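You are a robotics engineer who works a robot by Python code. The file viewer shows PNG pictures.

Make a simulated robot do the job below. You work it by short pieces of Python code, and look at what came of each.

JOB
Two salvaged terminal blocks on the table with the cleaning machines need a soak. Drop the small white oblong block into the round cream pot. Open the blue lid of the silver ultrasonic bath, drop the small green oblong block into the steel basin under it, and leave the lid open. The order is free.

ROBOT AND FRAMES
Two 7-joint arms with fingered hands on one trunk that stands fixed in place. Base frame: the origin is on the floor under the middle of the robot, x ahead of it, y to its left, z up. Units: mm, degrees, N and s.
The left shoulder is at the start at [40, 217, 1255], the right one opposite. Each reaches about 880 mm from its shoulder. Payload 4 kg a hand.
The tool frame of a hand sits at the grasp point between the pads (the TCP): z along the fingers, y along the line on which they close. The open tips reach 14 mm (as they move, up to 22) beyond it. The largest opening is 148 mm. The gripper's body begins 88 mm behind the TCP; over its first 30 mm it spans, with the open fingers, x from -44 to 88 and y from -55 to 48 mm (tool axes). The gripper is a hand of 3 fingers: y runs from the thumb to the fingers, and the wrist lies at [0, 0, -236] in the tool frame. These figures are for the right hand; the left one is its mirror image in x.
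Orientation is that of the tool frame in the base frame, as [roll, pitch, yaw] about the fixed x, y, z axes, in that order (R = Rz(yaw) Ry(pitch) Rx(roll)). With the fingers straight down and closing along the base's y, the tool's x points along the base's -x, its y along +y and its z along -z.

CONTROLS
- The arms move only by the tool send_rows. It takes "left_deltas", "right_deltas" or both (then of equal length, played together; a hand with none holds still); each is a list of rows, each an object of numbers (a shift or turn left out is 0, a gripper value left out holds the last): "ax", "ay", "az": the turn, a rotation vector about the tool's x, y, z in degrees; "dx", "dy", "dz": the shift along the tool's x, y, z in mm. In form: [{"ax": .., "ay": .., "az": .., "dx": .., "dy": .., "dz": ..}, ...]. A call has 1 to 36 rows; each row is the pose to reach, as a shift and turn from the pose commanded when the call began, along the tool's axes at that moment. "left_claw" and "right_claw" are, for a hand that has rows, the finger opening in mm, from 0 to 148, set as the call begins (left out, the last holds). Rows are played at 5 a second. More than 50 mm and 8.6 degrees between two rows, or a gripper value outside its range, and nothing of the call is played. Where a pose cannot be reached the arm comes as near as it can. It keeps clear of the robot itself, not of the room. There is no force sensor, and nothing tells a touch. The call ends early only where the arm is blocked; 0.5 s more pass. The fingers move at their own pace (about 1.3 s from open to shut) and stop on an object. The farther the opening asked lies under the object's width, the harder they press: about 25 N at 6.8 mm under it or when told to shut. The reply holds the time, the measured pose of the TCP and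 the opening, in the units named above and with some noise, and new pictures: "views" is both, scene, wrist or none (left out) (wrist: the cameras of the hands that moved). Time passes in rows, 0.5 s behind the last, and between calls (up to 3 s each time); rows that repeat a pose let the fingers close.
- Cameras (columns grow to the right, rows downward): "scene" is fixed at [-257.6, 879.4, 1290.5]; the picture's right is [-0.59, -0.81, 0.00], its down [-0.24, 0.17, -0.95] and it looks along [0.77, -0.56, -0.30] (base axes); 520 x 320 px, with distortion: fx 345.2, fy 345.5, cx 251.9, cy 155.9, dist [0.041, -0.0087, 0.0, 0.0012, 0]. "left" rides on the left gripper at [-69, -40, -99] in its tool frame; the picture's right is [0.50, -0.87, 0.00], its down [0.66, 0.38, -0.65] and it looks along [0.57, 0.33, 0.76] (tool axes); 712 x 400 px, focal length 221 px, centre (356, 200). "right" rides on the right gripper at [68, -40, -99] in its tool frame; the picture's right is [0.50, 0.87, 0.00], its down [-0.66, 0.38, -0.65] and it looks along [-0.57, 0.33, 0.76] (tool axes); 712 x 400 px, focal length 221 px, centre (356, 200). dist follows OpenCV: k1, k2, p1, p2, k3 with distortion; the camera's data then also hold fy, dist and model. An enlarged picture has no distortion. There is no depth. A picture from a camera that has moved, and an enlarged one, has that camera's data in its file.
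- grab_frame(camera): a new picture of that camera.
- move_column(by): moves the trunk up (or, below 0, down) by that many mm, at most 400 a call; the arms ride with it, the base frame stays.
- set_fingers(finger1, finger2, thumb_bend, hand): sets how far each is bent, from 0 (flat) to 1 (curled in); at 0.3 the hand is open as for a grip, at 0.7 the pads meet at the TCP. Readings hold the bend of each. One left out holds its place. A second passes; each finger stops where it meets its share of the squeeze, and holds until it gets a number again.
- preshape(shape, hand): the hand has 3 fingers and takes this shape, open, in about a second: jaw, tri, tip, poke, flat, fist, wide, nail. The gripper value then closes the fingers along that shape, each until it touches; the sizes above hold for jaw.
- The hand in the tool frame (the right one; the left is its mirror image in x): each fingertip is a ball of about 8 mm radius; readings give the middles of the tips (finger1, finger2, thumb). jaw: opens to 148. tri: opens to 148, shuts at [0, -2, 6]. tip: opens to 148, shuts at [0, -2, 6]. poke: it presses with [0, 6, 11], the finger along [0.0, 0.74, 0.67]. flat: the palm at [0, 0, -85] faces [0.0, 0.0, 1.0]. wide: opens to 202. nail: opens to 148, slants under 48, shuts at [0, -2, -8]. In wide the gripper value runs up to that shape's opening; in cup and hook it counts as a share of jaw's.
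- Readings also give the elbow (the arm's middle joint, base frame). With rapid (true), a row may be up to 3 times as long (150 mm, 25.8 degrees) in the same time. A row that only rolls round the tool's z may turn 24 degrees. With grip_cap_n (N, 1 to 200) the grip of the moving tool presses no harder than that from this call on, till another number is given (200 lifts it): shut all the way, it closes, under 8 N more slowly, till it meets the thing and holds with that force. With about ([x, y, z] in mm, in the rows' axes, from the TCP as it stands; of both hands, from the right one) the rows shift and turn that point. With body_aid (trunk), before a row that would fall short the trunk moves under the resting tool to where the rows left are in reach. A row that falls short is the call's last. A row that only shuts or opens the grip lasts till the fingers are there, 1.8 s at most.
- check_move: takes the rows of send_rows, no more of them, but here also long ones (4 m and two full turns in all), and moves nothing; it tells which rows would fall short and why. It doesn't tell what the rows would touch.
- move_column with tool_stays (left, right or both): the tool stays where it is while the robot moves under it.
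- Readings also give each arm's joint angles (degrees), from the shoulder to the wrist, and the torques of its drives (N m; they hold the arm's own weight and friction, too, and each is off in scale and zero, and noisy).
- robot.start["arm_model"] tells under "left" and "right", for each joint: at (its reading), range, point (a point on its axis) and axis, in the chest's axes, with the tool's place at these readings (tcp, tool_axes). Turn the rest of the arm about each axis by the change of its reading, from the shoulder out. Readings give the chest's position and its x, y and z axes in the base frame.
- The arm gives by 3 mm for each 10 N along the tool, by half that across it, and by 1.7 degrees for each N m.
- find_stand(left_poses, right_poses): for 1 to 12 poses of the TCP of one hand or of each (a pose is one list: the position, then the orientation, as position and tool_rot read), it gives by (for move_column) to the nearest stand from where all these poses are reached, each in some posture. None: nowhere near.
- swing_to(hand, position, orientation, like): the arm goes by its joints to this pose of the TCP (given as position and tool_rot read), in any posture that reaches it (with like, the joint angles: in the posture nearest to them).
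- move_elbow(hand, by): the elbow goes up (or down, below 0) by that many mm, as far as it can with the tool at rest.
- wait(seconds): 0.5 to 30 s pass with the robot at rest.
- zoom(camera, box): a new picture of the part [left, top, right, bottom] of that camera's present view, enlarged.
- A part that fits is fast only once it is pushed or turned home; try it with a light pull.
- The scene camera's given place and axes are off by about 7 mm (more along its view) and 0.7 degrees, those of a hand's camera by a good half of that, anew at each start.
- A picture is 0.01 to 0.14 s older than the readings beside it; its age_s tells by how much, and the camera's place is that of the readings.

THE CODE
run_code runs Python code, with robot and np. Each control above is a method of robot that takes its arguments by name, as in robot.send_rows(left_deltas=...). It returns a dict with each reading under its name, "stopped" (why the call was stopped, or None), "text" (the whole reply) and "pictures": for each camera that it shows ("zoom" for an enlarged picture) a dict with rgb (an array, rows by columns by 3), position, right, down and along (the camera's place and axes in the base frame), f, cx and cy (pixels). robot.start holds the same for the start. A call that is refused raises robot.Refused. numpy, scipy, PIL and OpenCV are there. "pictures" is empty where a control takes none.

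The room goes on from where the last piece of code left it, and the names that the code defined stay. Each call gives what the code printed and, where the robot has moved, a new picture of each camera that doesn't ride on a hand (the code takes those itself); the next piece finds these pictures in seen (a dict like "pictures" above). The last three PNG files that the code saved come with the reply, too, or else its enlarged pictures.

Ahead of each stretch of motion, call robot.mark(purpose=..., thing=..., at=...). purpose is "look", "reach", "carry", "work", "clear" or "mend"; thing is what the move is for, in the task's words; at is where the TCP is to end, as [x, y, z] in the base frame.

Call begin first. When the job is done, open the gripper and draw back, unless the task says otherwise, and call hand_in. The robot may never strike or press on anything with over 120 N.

Request:
begin()

```text
The code runs in /workdir/runs/start0.
t: 0.0
left_position: [313.3, 327.9, 1221.8]
left_tool_rot: [-180.0, 0.0, -180.0]
left_width: 148.1
left_shape: jaw
left_bend: [0.3, 0.3, 0.3]
left_fingertips: [[-70.8, 41.3, 6.1], [71.0, 40.6, 5.0], [0.8, -82.7, 7.3]]
left_joint angles: [-9.8, 123.0, 32.7, 126.0, -84.8, 103.7, -75.2]
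left_joint torques: [6.52, 10.18, 4.87, -3.58, 0.12, -0.16, 0.1]
left_elbow: [102.3, 515.4, 1457.8]
right_position: [382.0, 14.8, 1236.2]
right_tool_rot: [-180.0, -0.1, 179.9]
right_width: 147.9
right_shape: jaw
right_bend: [0.3, 0.3, 0.3]
right_fingertips: [[71.0, 41.1, 5.6], [-70.7, 41.8, 6.1], [0.6, -81.7, 6.4]]
right_joint angles: [118.1, 12.0, -83.8, 100.3, -100.7, 118.3, 141.5]
right_joint torques: [14.51, -0.37, 7.38, -2.4, 0.06, -0.03, -0.12]
right_elbow: [358.0, -260.8, 1425.1]
trunk travel left (down, up): [-425.0, 81.0]
chest position: [4.6, 1.5, 1253.6]
chest axes: [[1.0, 0.0002, -0.0035], [-0.0002, 1.0, -0.0016], [0.0035, 0.0016, 1.0]]
at 0 s; pictures: scene
```

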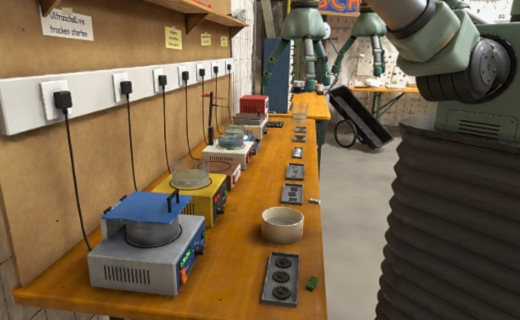

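```python
import numpy as np, cv2
from PIL import Image
print(robot.start.keys())
print(robot.start["arm_model"])
def save(p,name,scale=1):
    im=Image.fromarray(p['rgb'].astype(np.uint8))
    if scale!=1: im=im.resize((int(im.width*scale),int(im.height*scale)),Image.LANCZOS)
    im.save(name)
def cam(p): return {k:v for k,v in p.items() if k!='rgb'}
L0=robot.grab_frame(camera='left')['pictures']['left']
R0=robot.grab_frame(camera='right')['pictures']['right']
S0=robot.grab_frame(camera='scene')['pictures']['scene']
print(cam(L0),cam(R0),cam(S0),sep='\n')
save(L0,'L0.png',2);save(R0,'R0.png',2);save(S0,'S0.png',3)
```

```text
dict_keys(['stopped', 'text', 't', 'left_position', 'left_tool_rot', 'left_width', 'left_shape', 'left_bend', 'left_fingertips', 'left_joint angles', 'left_joint torques', 'left_elbow', 'right_position', 'right_tool_rot', 'right_width', 'right_shape', 'right_bend', 'right_fingertips', 'right_joint angles', 'right_joint torques', 'right_elbow', 'trunk travel left (down, up)', 'chest position', 'chest axes', 'pictures', 'arm_model'])
{'left': {'at': [-9.77, 123.01, 32.67, 126.02, -84.76, 103.72, -75.25], 'range': [[-66.0, 170.0], [-23.0, 147.0], [-147.0, 147.0], [2.0, 144.0], [-164.0, 164.0], [-164.0, 164.0], [-172.0, 172.0]], 'point': [[35.6, 144.5, 1.2], [35.6, 214.6, 1.3], [45.5, 306.4, 60.3], [95.9, 511.7, 207.2], [174.5, 461.9, 219.5], [302.7, 323.9, 206.4], [303.1, 324.0, 151.4]], 'axis': [[0.0, -1.0, -0.0016], [0.9861, 0.0003, -0.1663], [-0.0906, -0.8377, -0.5385], [0.4148, 0.4599, -0.7852], [-0.679, 0.7308, 0.0693], [0.2155, 0.8368, 0.5033], [-0.0066, -0.002, 1.0]], 'slides': [False, False, False, False, False, False, False], 'tcp': [304.3, 324.3, -29.3], 'tool_axes': [[-1.0, -0.002, -0.0066], [-0.002, 1.0, 0.002], [0.0066, 0.002, -1.0]]}, 'right':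 {'at': [118.12, 11.97, -83.78, 100.35, -100.67, 118.34, 141.51], 'range': [[-66.0, 170.0], [-23.0, 147.0], [-147.0, 147.0], [2.0, 144.0], [-164.0, 164.0], [-164.0, 164.0], [-172.0, 172.0]], 'point': [[35.6, -148.4, 0.7], [35.6, -218.5, 0.6], [130.0, -241.3, 51.4], [354.1, -265.3, 175.8], [377.9, -177.9, 200.2], [372.8, 9.8, 220.6], [373.1, 10.0, 165.6]], 'axis': [[0.0, -1.0, -0.0016], [0.4743, 0.0014, -0.8803], [0.8612, -0.2081, 0.4637], [-0.4913, -0.1073, 0.8644], [-0.0266, 0.9938, 0.1082], [-0.6754, 0.5399, -0.5023], [0.0052, 0.0026, -1.0]], 'slides': [False, False, False, False, False, False, False], 'tcp': [374.1, 10.4, -15.0], 'tool_axes': [[-1.0, -0.0005, -0.0052], [-0.0005, 1.0, 0.0026], [0.0052, 0.0026, -1.0]]}}
{'position': array([ 380.6,  288.6, 1321.1]), 'right': array([-4.988e-01, -8.667e-01, -5.000e-04]), 'down': array([-0.656 ,  0.3771,  0.6539]), 'along': array([-0.5665,  0.3265, -0.7566]), 'f': 221.2, 'cx': 356.0, 'cy': 200.0, 'age_s': 0.031}
{'position': array([ 314.7,  -25.8, 1333.8]), 'right': array([-5.006e-01,  8.657e-01,  2.000e-04]), 'down': array([0.6562, 0.3793, 0.6524]), 'along': array([ 0.5647,  0.3267, -0.7579]), 'f': 221.2, 'cx': 356.0, 'cy': 200.0, 'age_s': 0.028}
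{'position': array([-257.6,  879.4, 1290.5]), 'right': array([-0.5875, -0.8092,  0.    ]), 'down': array([-0.241 ,  0.175 , -0.9546]), 'along': array([ 0.7725, -0.5608, -0.2978]), 'f': 345.2, 'cx': 251.9, 'cy': 155.9, 'fy': 345.5, 'dist': array([ 0.041 , -0.0087,  0.    ,  0.0012,  0.    ]), 'model': 'radial', 'age_s': 0.042}
at 0 s; pictures: L0.png, R0.png, S0.png
```

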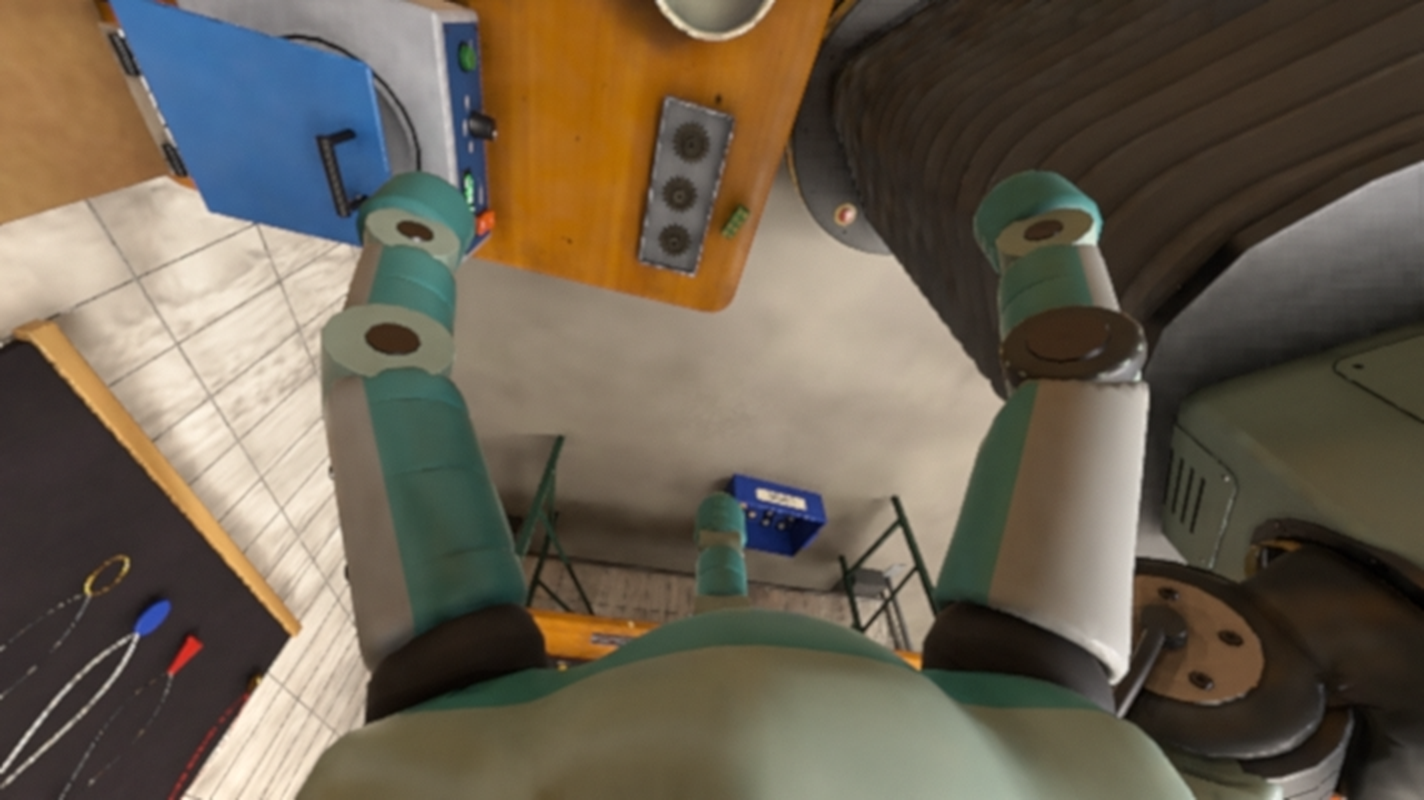

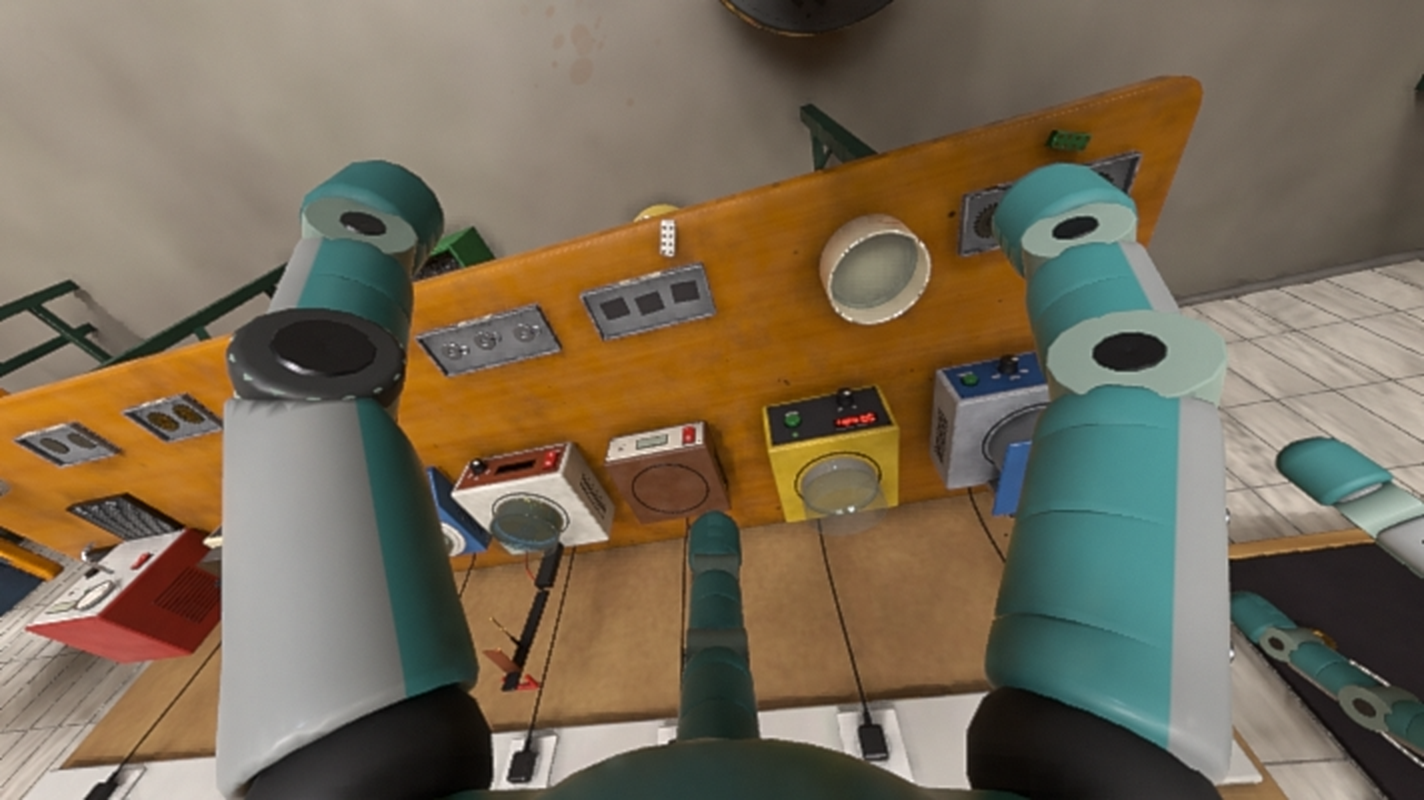

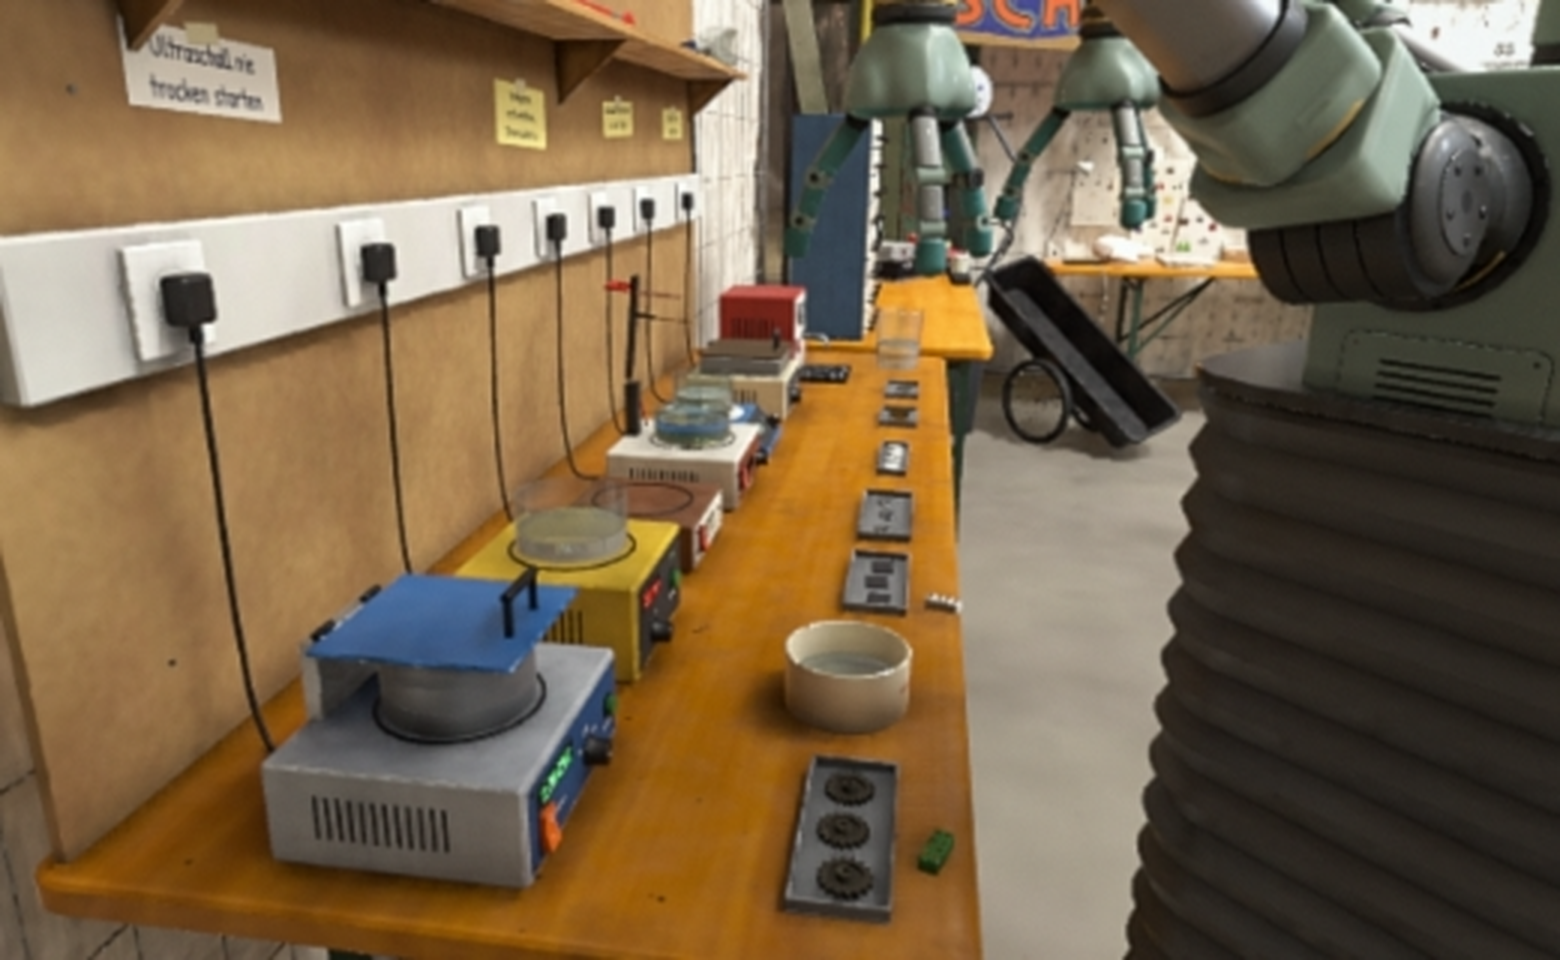

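```python
def Z(camera,box,name=None):
    p=robot.zoom(camera=camera,box=box)['pictures']['zoom']
    if name: save(p,name)
    return p
Zs1=Z('scene',[80,175,220,305],'a.png'); print(Zs1['rgb'].shape,cam(Zs1))
Zl1=Z('left',[30,0,270,150],'b.png'); print(Zl1['rgb'].shape,cam(Zl1))
Zs2=Z('scene',[245,185,335,315],'c.png'); print(Zs2['rgb'].shape,cam(Zs2))
```

```text
(321, 520, 3) {'position': array([-257.6,  879.4, 1290.5]), 'right': array([-0.5875, -0.8092,  0.    ]), 'down': array([-0.241 ,  0.175 , -0.9546]), 'along': array([ 0.7725, -0.5608, -0.2978]), 'f': 859.0, 'cx': 511.6, 'cy': -47.2, 'age_s': 0.042}
(400, 712, 3) {'position': array([ 380.6,  288.6, 1321.1]), 'right': array([-4.988e-01, -8.667e-01, -5.000e-04]), 'down': array([-0.656 ,  0.3771,  0.6539]), 'along': array([-0.5665,  0.3265, -0.7566]), 'f': 589.8, 'cx': 905.3, 'cy': 533.3, 'age_s': 0.031}
(321, 520, 3) {'position': array([-257.6,  879.4, 1290.5]), 'right': array([-0.5875, -0.8092,  0.    ]), 'down': array([-0.241 ,  0.175 , -0.9546]), 'along': array([ 0.7725, -0.5608, -0.2978]), 'f': 860.6, 'cx': 165.4, 'cy': -72.2, 'age_s': 0.042}
at 0 s; pictures: a.png, b.png, c.png
```

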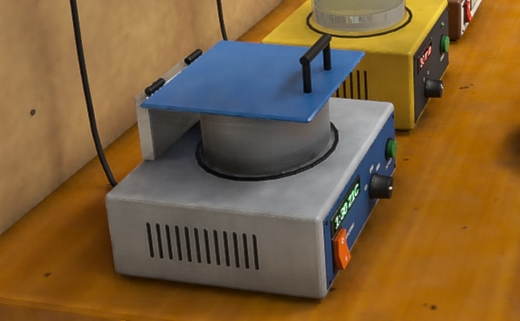

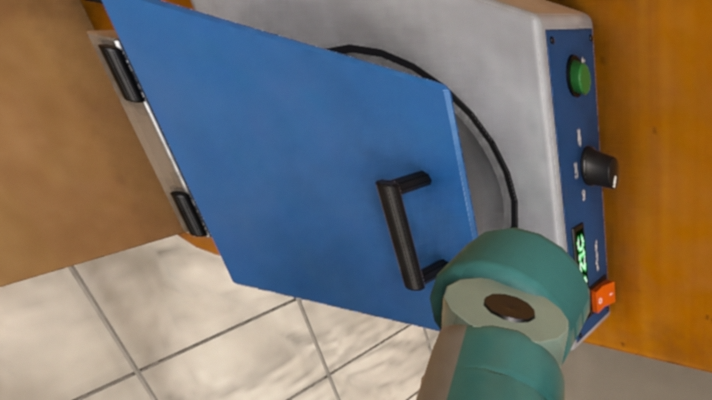

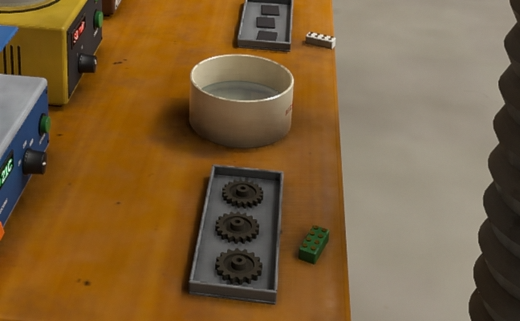

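```python
def ray(p,u,v):
    if 'dist' in p and p.get('dist') is not None:
        K=np.array([[p['f'],0,p['cx']],[0,p['fy'],p['cy']],[0,0,1]])
        x,y=cv2.undistortPoints(np.array([[[u,v]]],float),K,np.array(p['dist']))[0,0]
    else:
        x=(u-p['cx'])/p['f']; y=(v-p['cy'])/p['f']
    d=np.array(p['along'])+x*np.array(p['right'])+y*np.array(p['down'])
    return np.array(p['position'],float),d/np.linalg.norm(d)
def tri(*obs):
    A=np.zeros((3,3));b=np.zeros(3);rs=[]
    for p,u,v in obs:
        o,d=ray(p,u,v);M=np.eye(3)-np.outer(d,d);A+=M;b+=M@o;rs.append((o,M))
    X=np.linalg.solve(A,b)
    return X.round(1),[round(float(np.linalg.norm(M@(X-o))),1) for o,M in rs]
def onz(p,u,v,z):
    o,d=ray(p,u,v);return (o+d*(z-o[2])/d[2]).round(1)
def proj(p,X):
    d=np.array(X,float)-np.array(p['position']);z=d@np.array(p['along'])
    return (p['cx']+p['f']*(d@np.array(p['right']))/z, p['cy']+p['f']*(d@np.array(p['down']))/z)
def montage(ps,name,cols=2):
    W=max(p['rgb'].shape[1] for p in ps);H=max(p['rgb'].shape[0] for p in ps)
    rows=(len(ps)+cols-1)//cols
    im=np.zeros((H*rows,W*cols,3),np.uint8)
    for i,p in enumerate(ps):
        r=p['rgb'];im[(i//cols)*H:(i//cols)*H+r.shape[0],(i%cols)*W:(i%cols)*W+r.shape[1]]=r
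    Image.fromarray(im).save(name)
Gs=Z('scene',[275,258,345,301]);Gl=Z('left',[310,78,420,140]);Gr=Z('right',[480,40,590,102])
Ws=Z('scene',[275,180,345,223]);Wr=Z('right',[280,88,390,150]);Pr=Z('right',[380,100,500,168])
for p in (Gs,Gl,Gr,Ws,Wr,Pr): print(p['rgb'].shape,p['f'],p['cx'],p['cy'])
montage([Gs,Gl,Gr],'a.png');montage([Ws,Wr,Pr],'b.png')
```

```text
(321, 520, 3) 2581.3 -171.2 -756.7
(400, 712, 3) 1426.8 297.9 787.1
(400, 712, 3) 1426.8 -798.8 1032.3
(321, 520, 3) 2575.2 -172.0 -178.8
(400, 712, 3) 1426.8 491.5 722.6
(400, 712, 3) 1300.9 -138.1 588.2
at 0 s; pictures: a.png, b.png
```

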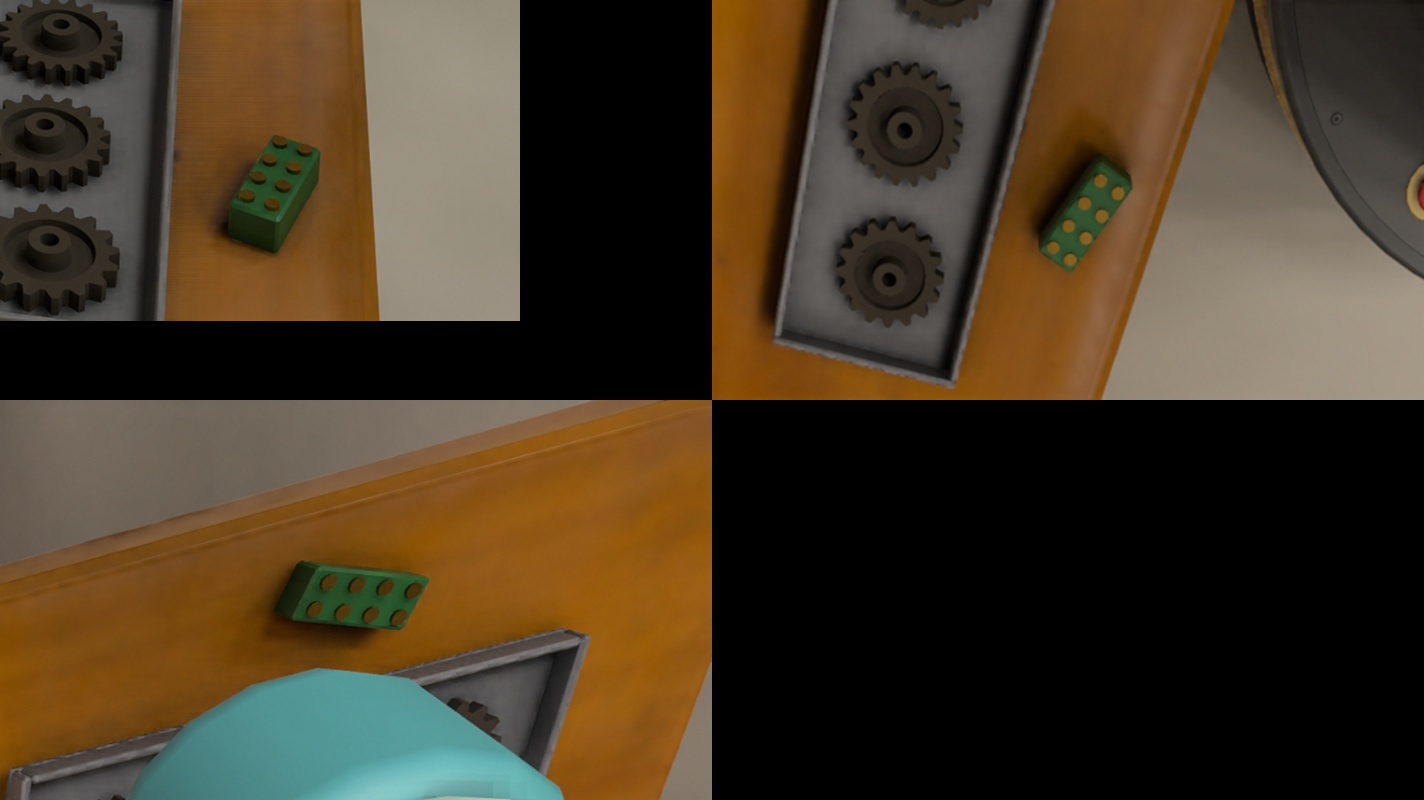

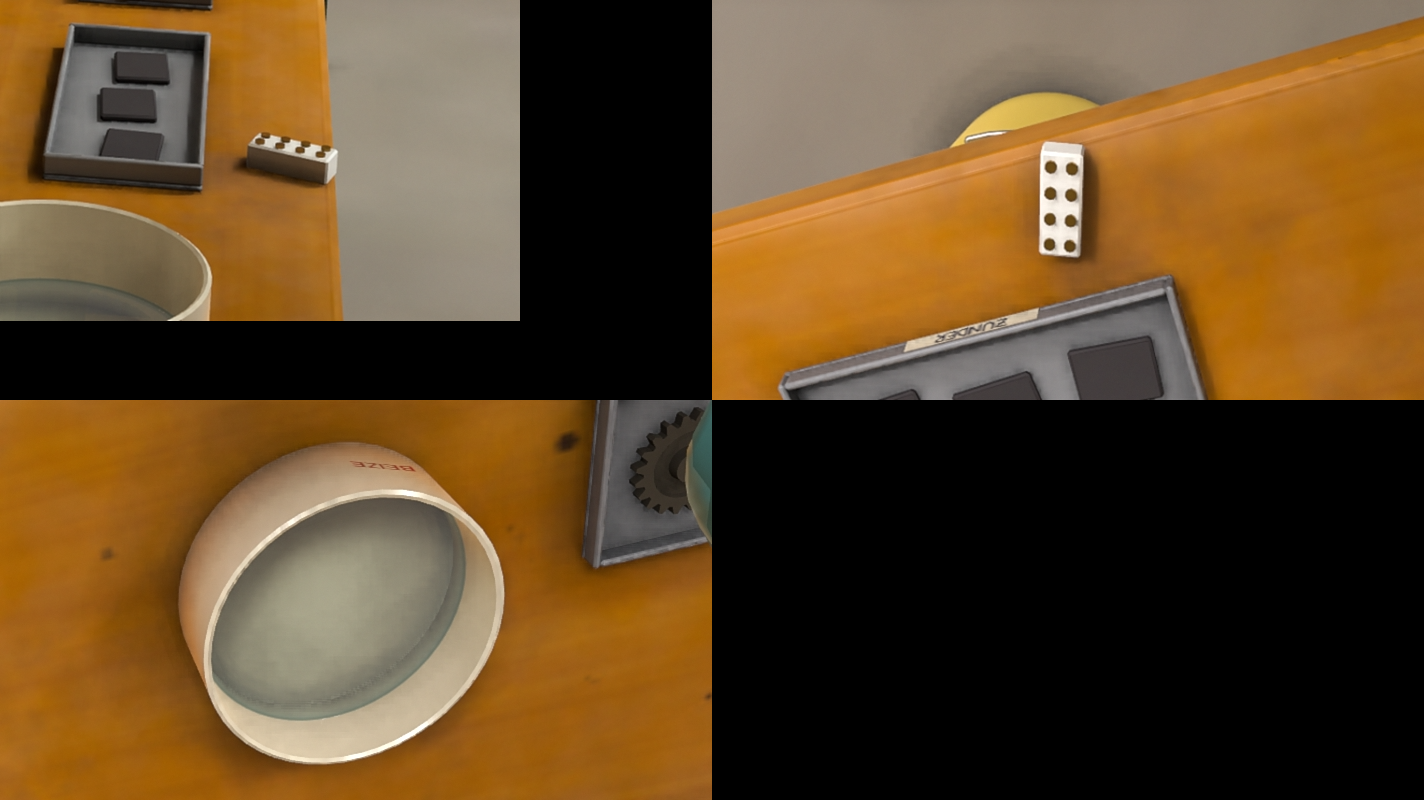

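```python
g=[tri((Gs,247,196),(Gl,341,248),(Gr,398,218)),tri((Gs,272,204),(Gl,358,260),(Gr,412,191)),tri((Gs,280,142),(Gl,388,181),(Gr,314,209)),tri((Gs,304,149),(Gl,406,194),(Gr,328,182))]
for x in g: print(x)
g2=[tri((Gl,341,248),(Gr,398,218)),tri((Gl,358,260),(Gr,412,191)),tri((Gl,388,181),(Gr,314,209)),tri((Gl,406,194),(Gr,328,182))]
for x in g2: print(x)
print('white')
w=[tri((Ws,260,145),(Wr,358,246)),tri((Ws,266,135),(Wr,337,244)),tri((Ws,320,155),(Wr,360,169)),tri((Ws,326,145),(Wr,339,167))]
for x in w: print(x)
Bs=Z('scene',[90,185,200,253]);Bl=Z('left',[140,40,250,125]);Bl2=Z('left',[40,0,150,110]);Br=Z('right',[455,170,565,265])
for p in (Bs,Bl,Bl2,Br): print(p['rgb'].shape,p['f'],p['cx'],p['cy'])
save(Bs,'a.png',2);montage([Bl,Bl2,Br],'b.png')
```

```text
(array([203. , 380.6, 779.8]), [5.6, 7.2, 3.0])
(array([195.9, 377. , 779.7]), [5.7, 7.1, 2.9])
(array([215.8, 353.5, 779.7]), [5.6, 6.9, 2.8])
(array([208.6, 350. , 779.9]), [5.8, 7.0, 2.7])
(array([206. , 371.1, 797.3]), [0.4, 0.4])
(array([198.9, 367.8, 796.7]), [0.4, 0.4])
(array([218.1, 345.3, 796. ]), [0.4, 0.4])
(array([211.1, 341.8, 796.3]), [0.3, 0.3])
white
(array([540.6,  42.7, 772.2]), [0.1, 0.1])
(array([543.7,  35.1, 774.1]), [0.6, 0.6])
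(array([512.8,  29.9, 773.5]), [0.8, 0.8])
(array([515.8,  22.5, 775.5]), [1.1, 1.1])
(321, 520, 3) 1633.8 762.9 -136.8
(400, 712, 3) 1040.8 1113.6 752.9
(400, 712, 3) 804.2 1294.5 727.3
(400, 712, 3) 931.2 -292.4 126.3
at 0 s; pictures: a.png, b.png
```

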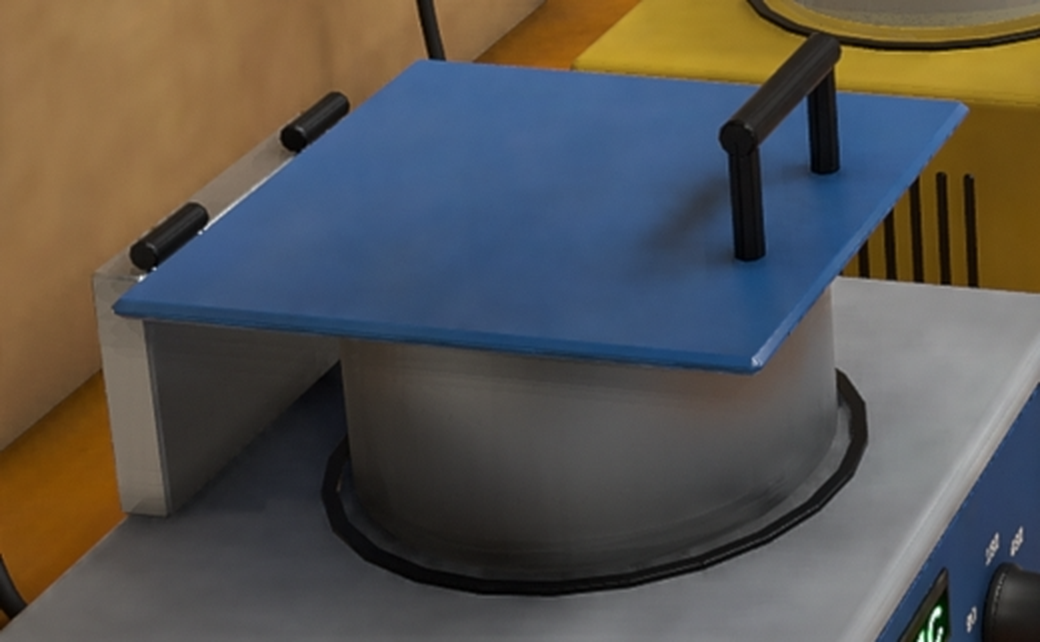

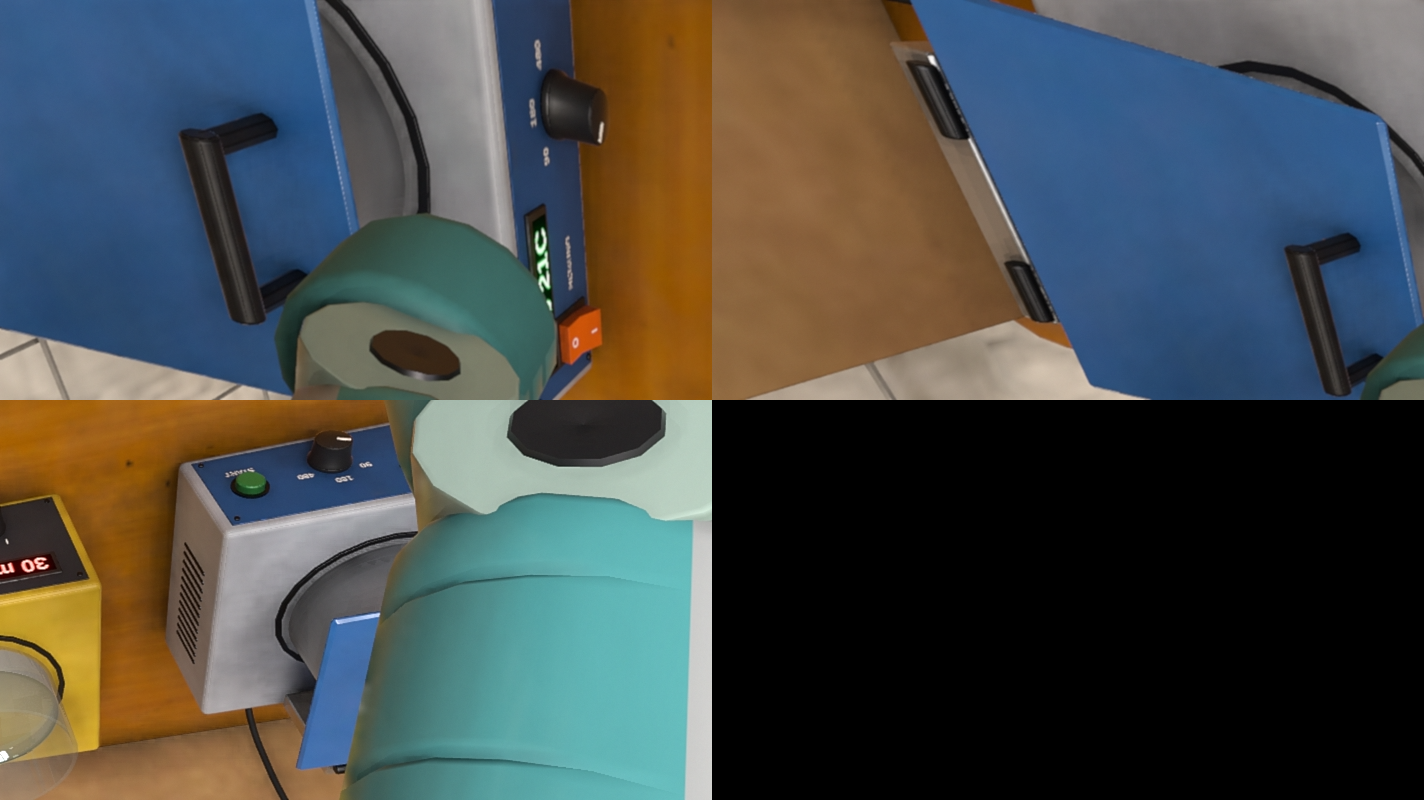

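```python
from scipy.optimize import least_squares
from scipy.spatial.transform import Rotation as Rot
OBS=[]
def add(name,*obs):
    for c,p,u,v in obs: OBS.append((name,c,cam(p),float(u),float(v)))
add('g0',('s',Gs,247,196),('l',Gl,341,248),('r',Gr,398,218))
add('g1',('s',Gs,272,204),('l',Gl,358,260),('r',Gr,412,191))
add('g2',('s',Gs,280,142),('l',Gl,388,181),('r',Gr,314,209))
add('g3',('s',Gs,304,149),('l',Gl,406,194),('r',Gr,328,182))
add('w0',('s',Ws,260,145),('r',Wr,358,246));add('w1',('s',Ws,266,135),('r',Wr,337,244))
add('w2',('s',Ws,320,155),('r',Wr,360,169));add('w3',('s',Ws,326,145),('r',Wr,339,167))
add('lidFF',('s',Bs,482,52),('l',Bl2,670,121),('r',Br,334,220))
add('lidFR',('s',Bs,209,30),('r',Br,298,368))
add('lidNR',('s',Bs,57,153),('l',Bl2,379,385))
add('hN',('s',Bs,368.5,68.5),('l',Bl,248,319));add('hF',('s',Bs,413,24),('l',Bl,197,135))
add('pF',('s',Bs,412.5,83),('l',Bl,268,125))
add('kN',('s',Bs,71.5,128),('l',Bl2,334,320));add('kF',('s',Bs,168.5,51.5),('l',Bl2,208,63))
add('kN2',('s',Bs,98,107),('l',Bl2,304,264));add('kF2',('s',Bs,146,69),('l',Bl2,247,137))
add('btn',('s',Zs1,393,148),('l',Zl1,586,77),('r',Br,251,81))
add('trayNE',('s',Zs2,275,291),('l',Gl,241,384),('r',Gr,588,236))
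add('trayNW',('s',Zs2,190,282),('l',Gl,64,340))
add('trayFW',('s',Zs2,213,167),('r',Pr,596,166))
add('trayFE',('s',Zs2,283,171),('r',Gr,22,371))
add('t2NE',('s',Ws,201,166),('r',Wr,459,288));add('t2FE',('s',Ws,209,34),('r',Wr,71,385))
add('gear1',('s',Gs,50,239),('l',Gl,177,279));add('gear2',('s',Gs,46,124),('l',Gl,192,130))
CAMS=['s','l','r'];CP={c:np.zeros(6) for c in CAMS}
def corr(p,c,par=None):
    par=CP[c] if par is None else par
    R=np.array([p['right'],p['down'],p['along']],float).T
    U,_,Vt=np.linalg.svd(R);R=U@Vt
    q=dict(p);q['position']=np.array(p['position'])+R@par[:3]
    R2=R@Rot.from_rotvec(np.radians(par[3:])).as_matrix()
    q['right'],q['down'],q['along']=R2.T
    return q
LEVEL=[['g0','g1','g2','g3','w0','w1','w2','w3'],['lidFF','lidFR','lidNR'],['hN','hF'],['kN','kF','kN2','kF2'],['trayNE','trayNW','trayFW','trayFE','t2NE','t2FE'],['gear1','gear2']]
FIXED={}
def BA(verbose=True):
    names=sorted({o[0] for o in OBS})
    X0=[tri(*[(corr(o[2],o[1]),o[3],o[4]) for o in OBS if o[0]==n])[0] for n in names]
    x0=np.concatenate([CP[c] for c in CAMS]+X0)
    def f(x):
        par={c:x[6*i:6*i+6] for i,c in enumerate(CAMS)};X=dict(zip(names,x[18:].reshape(-1,3)))
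        r=[]
        for n,c,p,u,v in OBS:
            q=corr(p,c,par[c]);uu,vv=proj(q,X[n]);d=np.linalg.norm(X[n]-q['position'])
            s=np.hypot(1.2,0.5*p['f']/d)
            r+=[(uu-u)/s,(vv-v)/s]
        for c in CAMS:
            st,sr=((5,5,8),0.5) if c=='s' else ((2.5,2.5,3),0.3)
            r+=list(par[c][:3]/np.array(st))+list(par[c][3:]/sr)
        for L in LEVEL:
            z=np.array([X[n][2] for n in L if n in X]);r+=list((z-z.mean())/0.7)
        return np.array(r)
    s=least_squares(f,x0,loss='soft_l1',f_scale=2)
    for i,c in enumerate(CAMS): CP[c]=s.x[6*i:6*i+6]
    X=dict(zip(names,s.x[18:].reshape(-1,3)))
    C=np.linalg.inv(s.jac.T@s.jac);sd=np.sqrt(np.diag(C))[18:].reshape(-1,3)
    if verbose:
        for c in CAMS: print(c,CP[c].round(2))
        rr=f(s.x)
        for i,n in enumerate(names): print(n,X[n].round(1),sd[i].round(1),[round(float(np.hypot(rr[2*k],rr[2*k+1])),1) for k,o in enumerate(OBS) if o[0]==n])
    return X
X=BA()
```

```text
s [ 4.2   3.38  3.02  0.29  0.16 -0.49]
l [-1.42  1.28 -5.01 -0.14 -0.26 -0.16]
r [ 0.44 -1.97  1.54  0.2  -0.23 -0.05]
btn [469.1 495.3 819.5] [3.2 3.3 4.6] [1.1, 1.3, 0.7]
g0 [202.5 377.7 780.9] [3.  2.8 4.6] [0.3, 0.2, 0.4]
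g1 [195.4 374.2 780.9] [3.  2.8 4.6] [0.2, 0.4, 0.3]
g2 [215.2 350.6 780.9] [2.9 2.7 4.5] [0.2, 0.3, 0.0]
g3 [208.  347.1 781.1] [2.9 2.7 4.5] [0.2, 0.2, 0.1]
gear1 [223.  438.6 779.8] [3.  3.  4.6] [0.2, 0.2]
gear2 [265.9 403.8 779.8] [2.9 2.9 4.6] [0.6, 0.6]
hF [466.8 565.1 964.3] [3.  3.5 3.7] [1.2, 0.6]
hN [426.8 605.1 964.2] [2.9 3.7 3.7] [0.1, 0.0]
kF [583.3 655.1 929.5] [3.7 4.2 4.1] [0.5, 0.3]
kF2 [566.  671.3 929.3] [3.6 4.2 4.1] [0.5, 0.4]
kN [516.5 720.9 929.3] [3.5 4.5 4. ] [0.6, 0.5]
kN2 [533.6 704.6 929.6] [3.5 4.4 4. ] [0.4, 0.4]
lidFF [484.  518.1 930.2] [3.  3.3 3.9] [0.6, 0.2, 0.8]
lidFR [596.4 628.7 930.7] [3.7 4.  4. ] [0.2, 0.2]
lidNR [491.7 733.9 930.6] [3.4 4.6 4. ] [0.3, 0.3]
pF [464.3 567.  932.2] [3.  3.5 3.9] [0.8, 0.4]
t2FE [649.7 -39.9 780.2] [4.6 3.4 4.7] [0.1, 0.1]
t2NE [530.   81.2 780.5] [3.6 2.8 4.6] [0.4, 0.2]
trayFE [300.  308.3 780.2] [2.8 2.7 4.6] [2.3, 0.7]
trayFW [353.2 363.7 780. ] [2.9 2.9 4.6] [0.9, 0.3]
trayNE [173.5 439.9 780.3] [3.1 3.1 4.6] [1.0, 0.8, 0.6]
trayNW [225.1 491.4 780.1] [3.1 3.3 4.6] [0.5, 0.3]
w0 [534.4  38.4 780.2] [3.7 2.9 4.6] [1.7, 0.6]
w1 [537.9  30.7 780.9] [3.7 2.9 4.6] [0.2, 0.1]
w2 [507.2  25.6 780.7] [3.5 2.9 4.6] [0.3, 0.1]
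w3 [510.6  18.1 781.5] [3.6 2.9 4.6] [1.2, 0.4]
at 0 s; pictures: none, as the robot has not moved
```

```python
def C(p,c): return corr(cam(p),c)
def height(q,top,uvb):
    # z of point vertically below 'top' seen at pixel uvb
    o,d=ray(q,*uvb);t=((top[:2]-o[:2])@d[:2])/(d[:2]@d[:2]);return (o+t*d).round(1)
q=C(Gs,'s')
for uv in [(229,207),(278,221),(321,150)]: print(onz(q,*uv,779))
print('g bottom',height(q,onz(q,277,222,778.5),(275,253)),height(q,onz(q,229,208,778.5),(228,237)))
q=C(Gl,'l');print([onz(q,*uv,779) for uv in [(327,251),(358,272),(421,183),(391,164)]])
q=C(Wr,'r');print([onz(q,*uv,779) for uv in [(326,254),(368,257),(372,156),(329,153)]])
q=C(Ws,'s');print('w bottom',height(q,onz(q,328,161,778.5),(327,184)),height(q,onz(q,248,147,778.5),(247,167)))
print('tray bottom',height(q,onz(q,201,166,780),(200,190)))
def fitcirc(P):
    P=np.array(P)[:,:2];A=np.c_[2*P,np.ones(len(P))];s=np.linalg.lstsq(A,(P**2).sum(1),rcond=None)[0];r=np.sqrt(s[2]+s[0]**2+s[1]**2)
    return s[:2].round(1),round(r,1),np.std(np.linalg.norm(P-s[:2],axis=1)).round(2)
for z in (805,810,815,820,825):
    a=fitcirc([onz(C(Pr,'r'),u,v,z) for u,v in [(400,91),(503,195),(320,364),(204,255),(270,133),(450,300)]])
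    b=fitcirc([onz(C(Zs2,'s'),u,v,z) for u,v in [(190,76),(294,80),(240,55),(242,103),(210,59),(275,61)]])
    print(z,a,b)
# basin ring
for z in (855,860,865,870,875):
    a=fitcirc([onz(C(Bs,'s'),u/2,v/2,z) for u,v in [(328,490),(420,575),(545,588),(700,566),(815,505),(862,430),(845,380)]])
    b=fitcirc([onz(C(Zl1,'l'),u,v,z) for u,v in [(350,48),(400,60),(460,102),(495,150),(514,200)]])
    c=fitcirc([onz(C(Br,'r'),u,v,z) for u,v in [(410,135),(350,151),(300,187),(278,225),(295,256)]])
    print(z,a,b,c)
n_=np.array([0.702,0.712,0]);h_=np.array([-0.712,0.702,0])
for k in ['hN','hF','kN','kF','lidFF','lidFR','lidNR','trayNE','trayFE','g0','g2','w0','w2']: print(k,(X[k]@n_).round(1),(X[k]@h_).round(1),X[k][2].round(1))
print('wall foot',[ (lambda P:(P,P@n_))(onz(C(S0,'s'),u/3,v/3,765)) for u,v in [(65,862),(250,720),(480,525)]])
print('table edge',[ (lambda P:(P,P@n_))(onz(C(Wr,'r'),u,v,765)) for u,v in [(100,205),(350,138),(600,68)]])
Ts=Z('scene',[0,0,260,160],'a.png')
```

```text
[203.5 383.9 779. ]
[190.3 376.5 779. ]
[206.7 340.9 779. ]
g bottom [190.6 376.5 767.4] [203.4 383.6 768.1]
[array([203.4, 383.2, 779. ]), array([190.4, 376.8, 779. ]), array([208. , 340.7, 779. ]), array([219.6, 347.2, 779. ])]
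[array([544.6,  28.9, 779. ]), array([537.3,  43.9, 779. ]), array([501.2,  27.5, 779. ]), array([508.4,  12.8, 779. ])]
w bottom [503.   24.1 766.7] [536.3  43.9 768.1]
tray bottom [531.1  79.8 767.7]
805 (array([426. , 279.4]), np.float64(62.3), np.float64(0.93)) (array([452.6, 237.2]), np.float64(63.7), np.float64(0.85))
810 (array([424.9, 276.4]), np.float64(61.7), np.float64(0.91)) (array([445.2, 243.8]), np.float64(63.0), np.float64(0.85))
815 (array([423.8, 273.6]), np.float64(61.1), np.float64(0.89)) (array([437.8, 250.4]), np.float64(62.3), np.float64(0.84))
820 (array([422.8, 270.7]), np.float64(60.5), np.float64(0.88)) (array([430.4, 257.1]), np.float64(61.6), np.float64(0.85))
825 (array([421.7, 267.8]), np.float64(59.9), np.float64(0.9)) (array([423. , 263.7]), np.float64(61.0), np.float64(0.83))
855 (array([494.2, 620.9]), np.float64(67.1), np.float64(0.6)) (array([487.5, 627.7]), np.float64(66.6), np.float64(0.29)) (array([488.7, 632.9]), np.float64(67.5), np.float64(0.56))
860 (array([485.5, 623.8]), np.float64(66.3), np.float64(0.56)) (array([486.3, 624. ]), np.float64(65.9), np.float64(0.27)) (array([486.9, 625.9]), np.float64(66.8), np.float64(0.53))
865 (array([476.8, 626.8]), np.float64(65.5), np.float64(0.58)) (array([485.2, 620.5]), np.float64(65.2), np.float64(0.28)) (array([485. , 619.1]), np.float64(66.1), np.float64(0.55))
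870 (array([468.1, 629.7]), np.float64(64.8), np.float64(0.58)) (array([484. , 616.9]), np.float64(64.5), np.float64(0.3)) (array([483.2, 612.2]), np.float64(65.4), np.float64(0.55))
875 (array([459.3, 632.7]), np.float64(64.0), np.float64(0.54)) (array([483. , 613.3]), np.float64(63.8), np.float64(0.27)) (array([481.4, 605.3]), np.float64(64.7), np.float64(0.51))
hN 730.4 120.9 964.2
hF 730.0 64.3 964.3
kN 875.9 138.3 929.3
kF 875.9 44.6 929.5
lidFF 708.6 19.1 930.2
lidFR 866.3 16.7 930.7
lidNR 867.7 165.1 930.6
trayNE 435.0 185.3 780.3
trayFE 430.2 2.8 780.2
g0 411.1 121.0 780.9
g2 400.7 92.9 780.9
w0 402.5 -353.5 780.2
w2 374.3 -343.2 780.7
wall foot [(array([589.5, 897.2, 765. ]), np.float64(1052.6354)), (array([727.5, 743.9, 765. ]), np.float64(1040.3618)), (array([1111.7,  366. ,  765. ]), np.float64(1041.0054))]
table edge [(array([577.4, -56.5, 765. ]), np.float64(365.10679999999996)), (array([504.1,  18.4, 765. ]), np.float64(366.979)), (array([434.2,  88.2, 765. ]), np.float64(367.60679999999996))]
at 0 s; pictures: a.png
```

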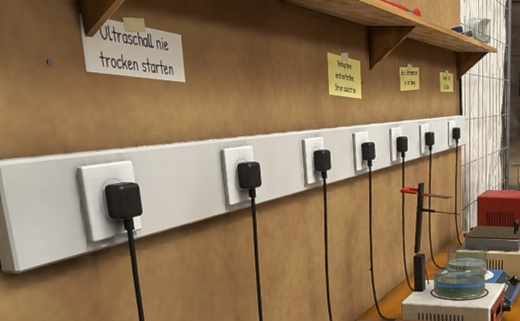

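```python
def onn(q,u,v,nn):
    o,d=ray(q,u,v);P=o+d*(nn-o@n_)/(d@n_);return np.array([P@n_,P@h_,P[2]]).round(0)
def nhz(P): P=np.array(P,float);return np.array([P@n_,P@h_,P[2]]).round(1)
Hs=Z('scene',[240,0,400,100]);save(Hs,'a.png',2)
Dr=Z('right',[400,320,660,400]);save(Dr,'b.png',2)
q=C(Ts,'s')
for nn in (1040,1000,960):
    print(nn,'plug',onn(q,124,200,nn),'duct top',onn(q,5,160,nn),'duct bot',onn(q,20,272,nn),'shelf',onn(q,495,52,nn),onn(q,300,0,nn),'bracket',onn(q,88,36,nn),onn(q,373,68,nn))
print('plug2',nhz(tri((q,251,175),(C(R0,'r'),873/2,742/2))[0]),'plug2 alt',tri((q,251,175),(C(R0,'r'),873/2,742/2))[1])
print(nhz([40,217,1255]))
```

```text
1040 plug [1040.    2. 1161.] duct top [1040.  168. 1223.] duct bot [1040.  176. 1110.] shelf [ 1040. -2893.  1510.] [1040. -572. 1462.] bracket [1040.   21. 1351.] [1040. -985. 1357.]
1000 plug [1000.   55. 1169.] duct top [1000.  210. 1227.] duct bot [1000.  218. 1122.] shelf [ 1000. -2646.  1495.] [1000. -481. 1451.] bracket [1000.   73. 1346.] [1000. -866. 1352.]
960 plug [ 960.  108. 1178.] duct top [ 960.  252. 1232.] duct bot [ 960.  259. 1134.] shelf [  960. -2400.  1480.] [ 960. -389. 1439.] bracket [ 960.  125. 1342.] [ 960. -746. 1347.]
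plug2 [ 990.8 -229.5 1171.1] plug2 alt [1.6, 1.6]
[ 182.6  123.9 1255. ]
at 0 s; pictures: a.png, b.png
```

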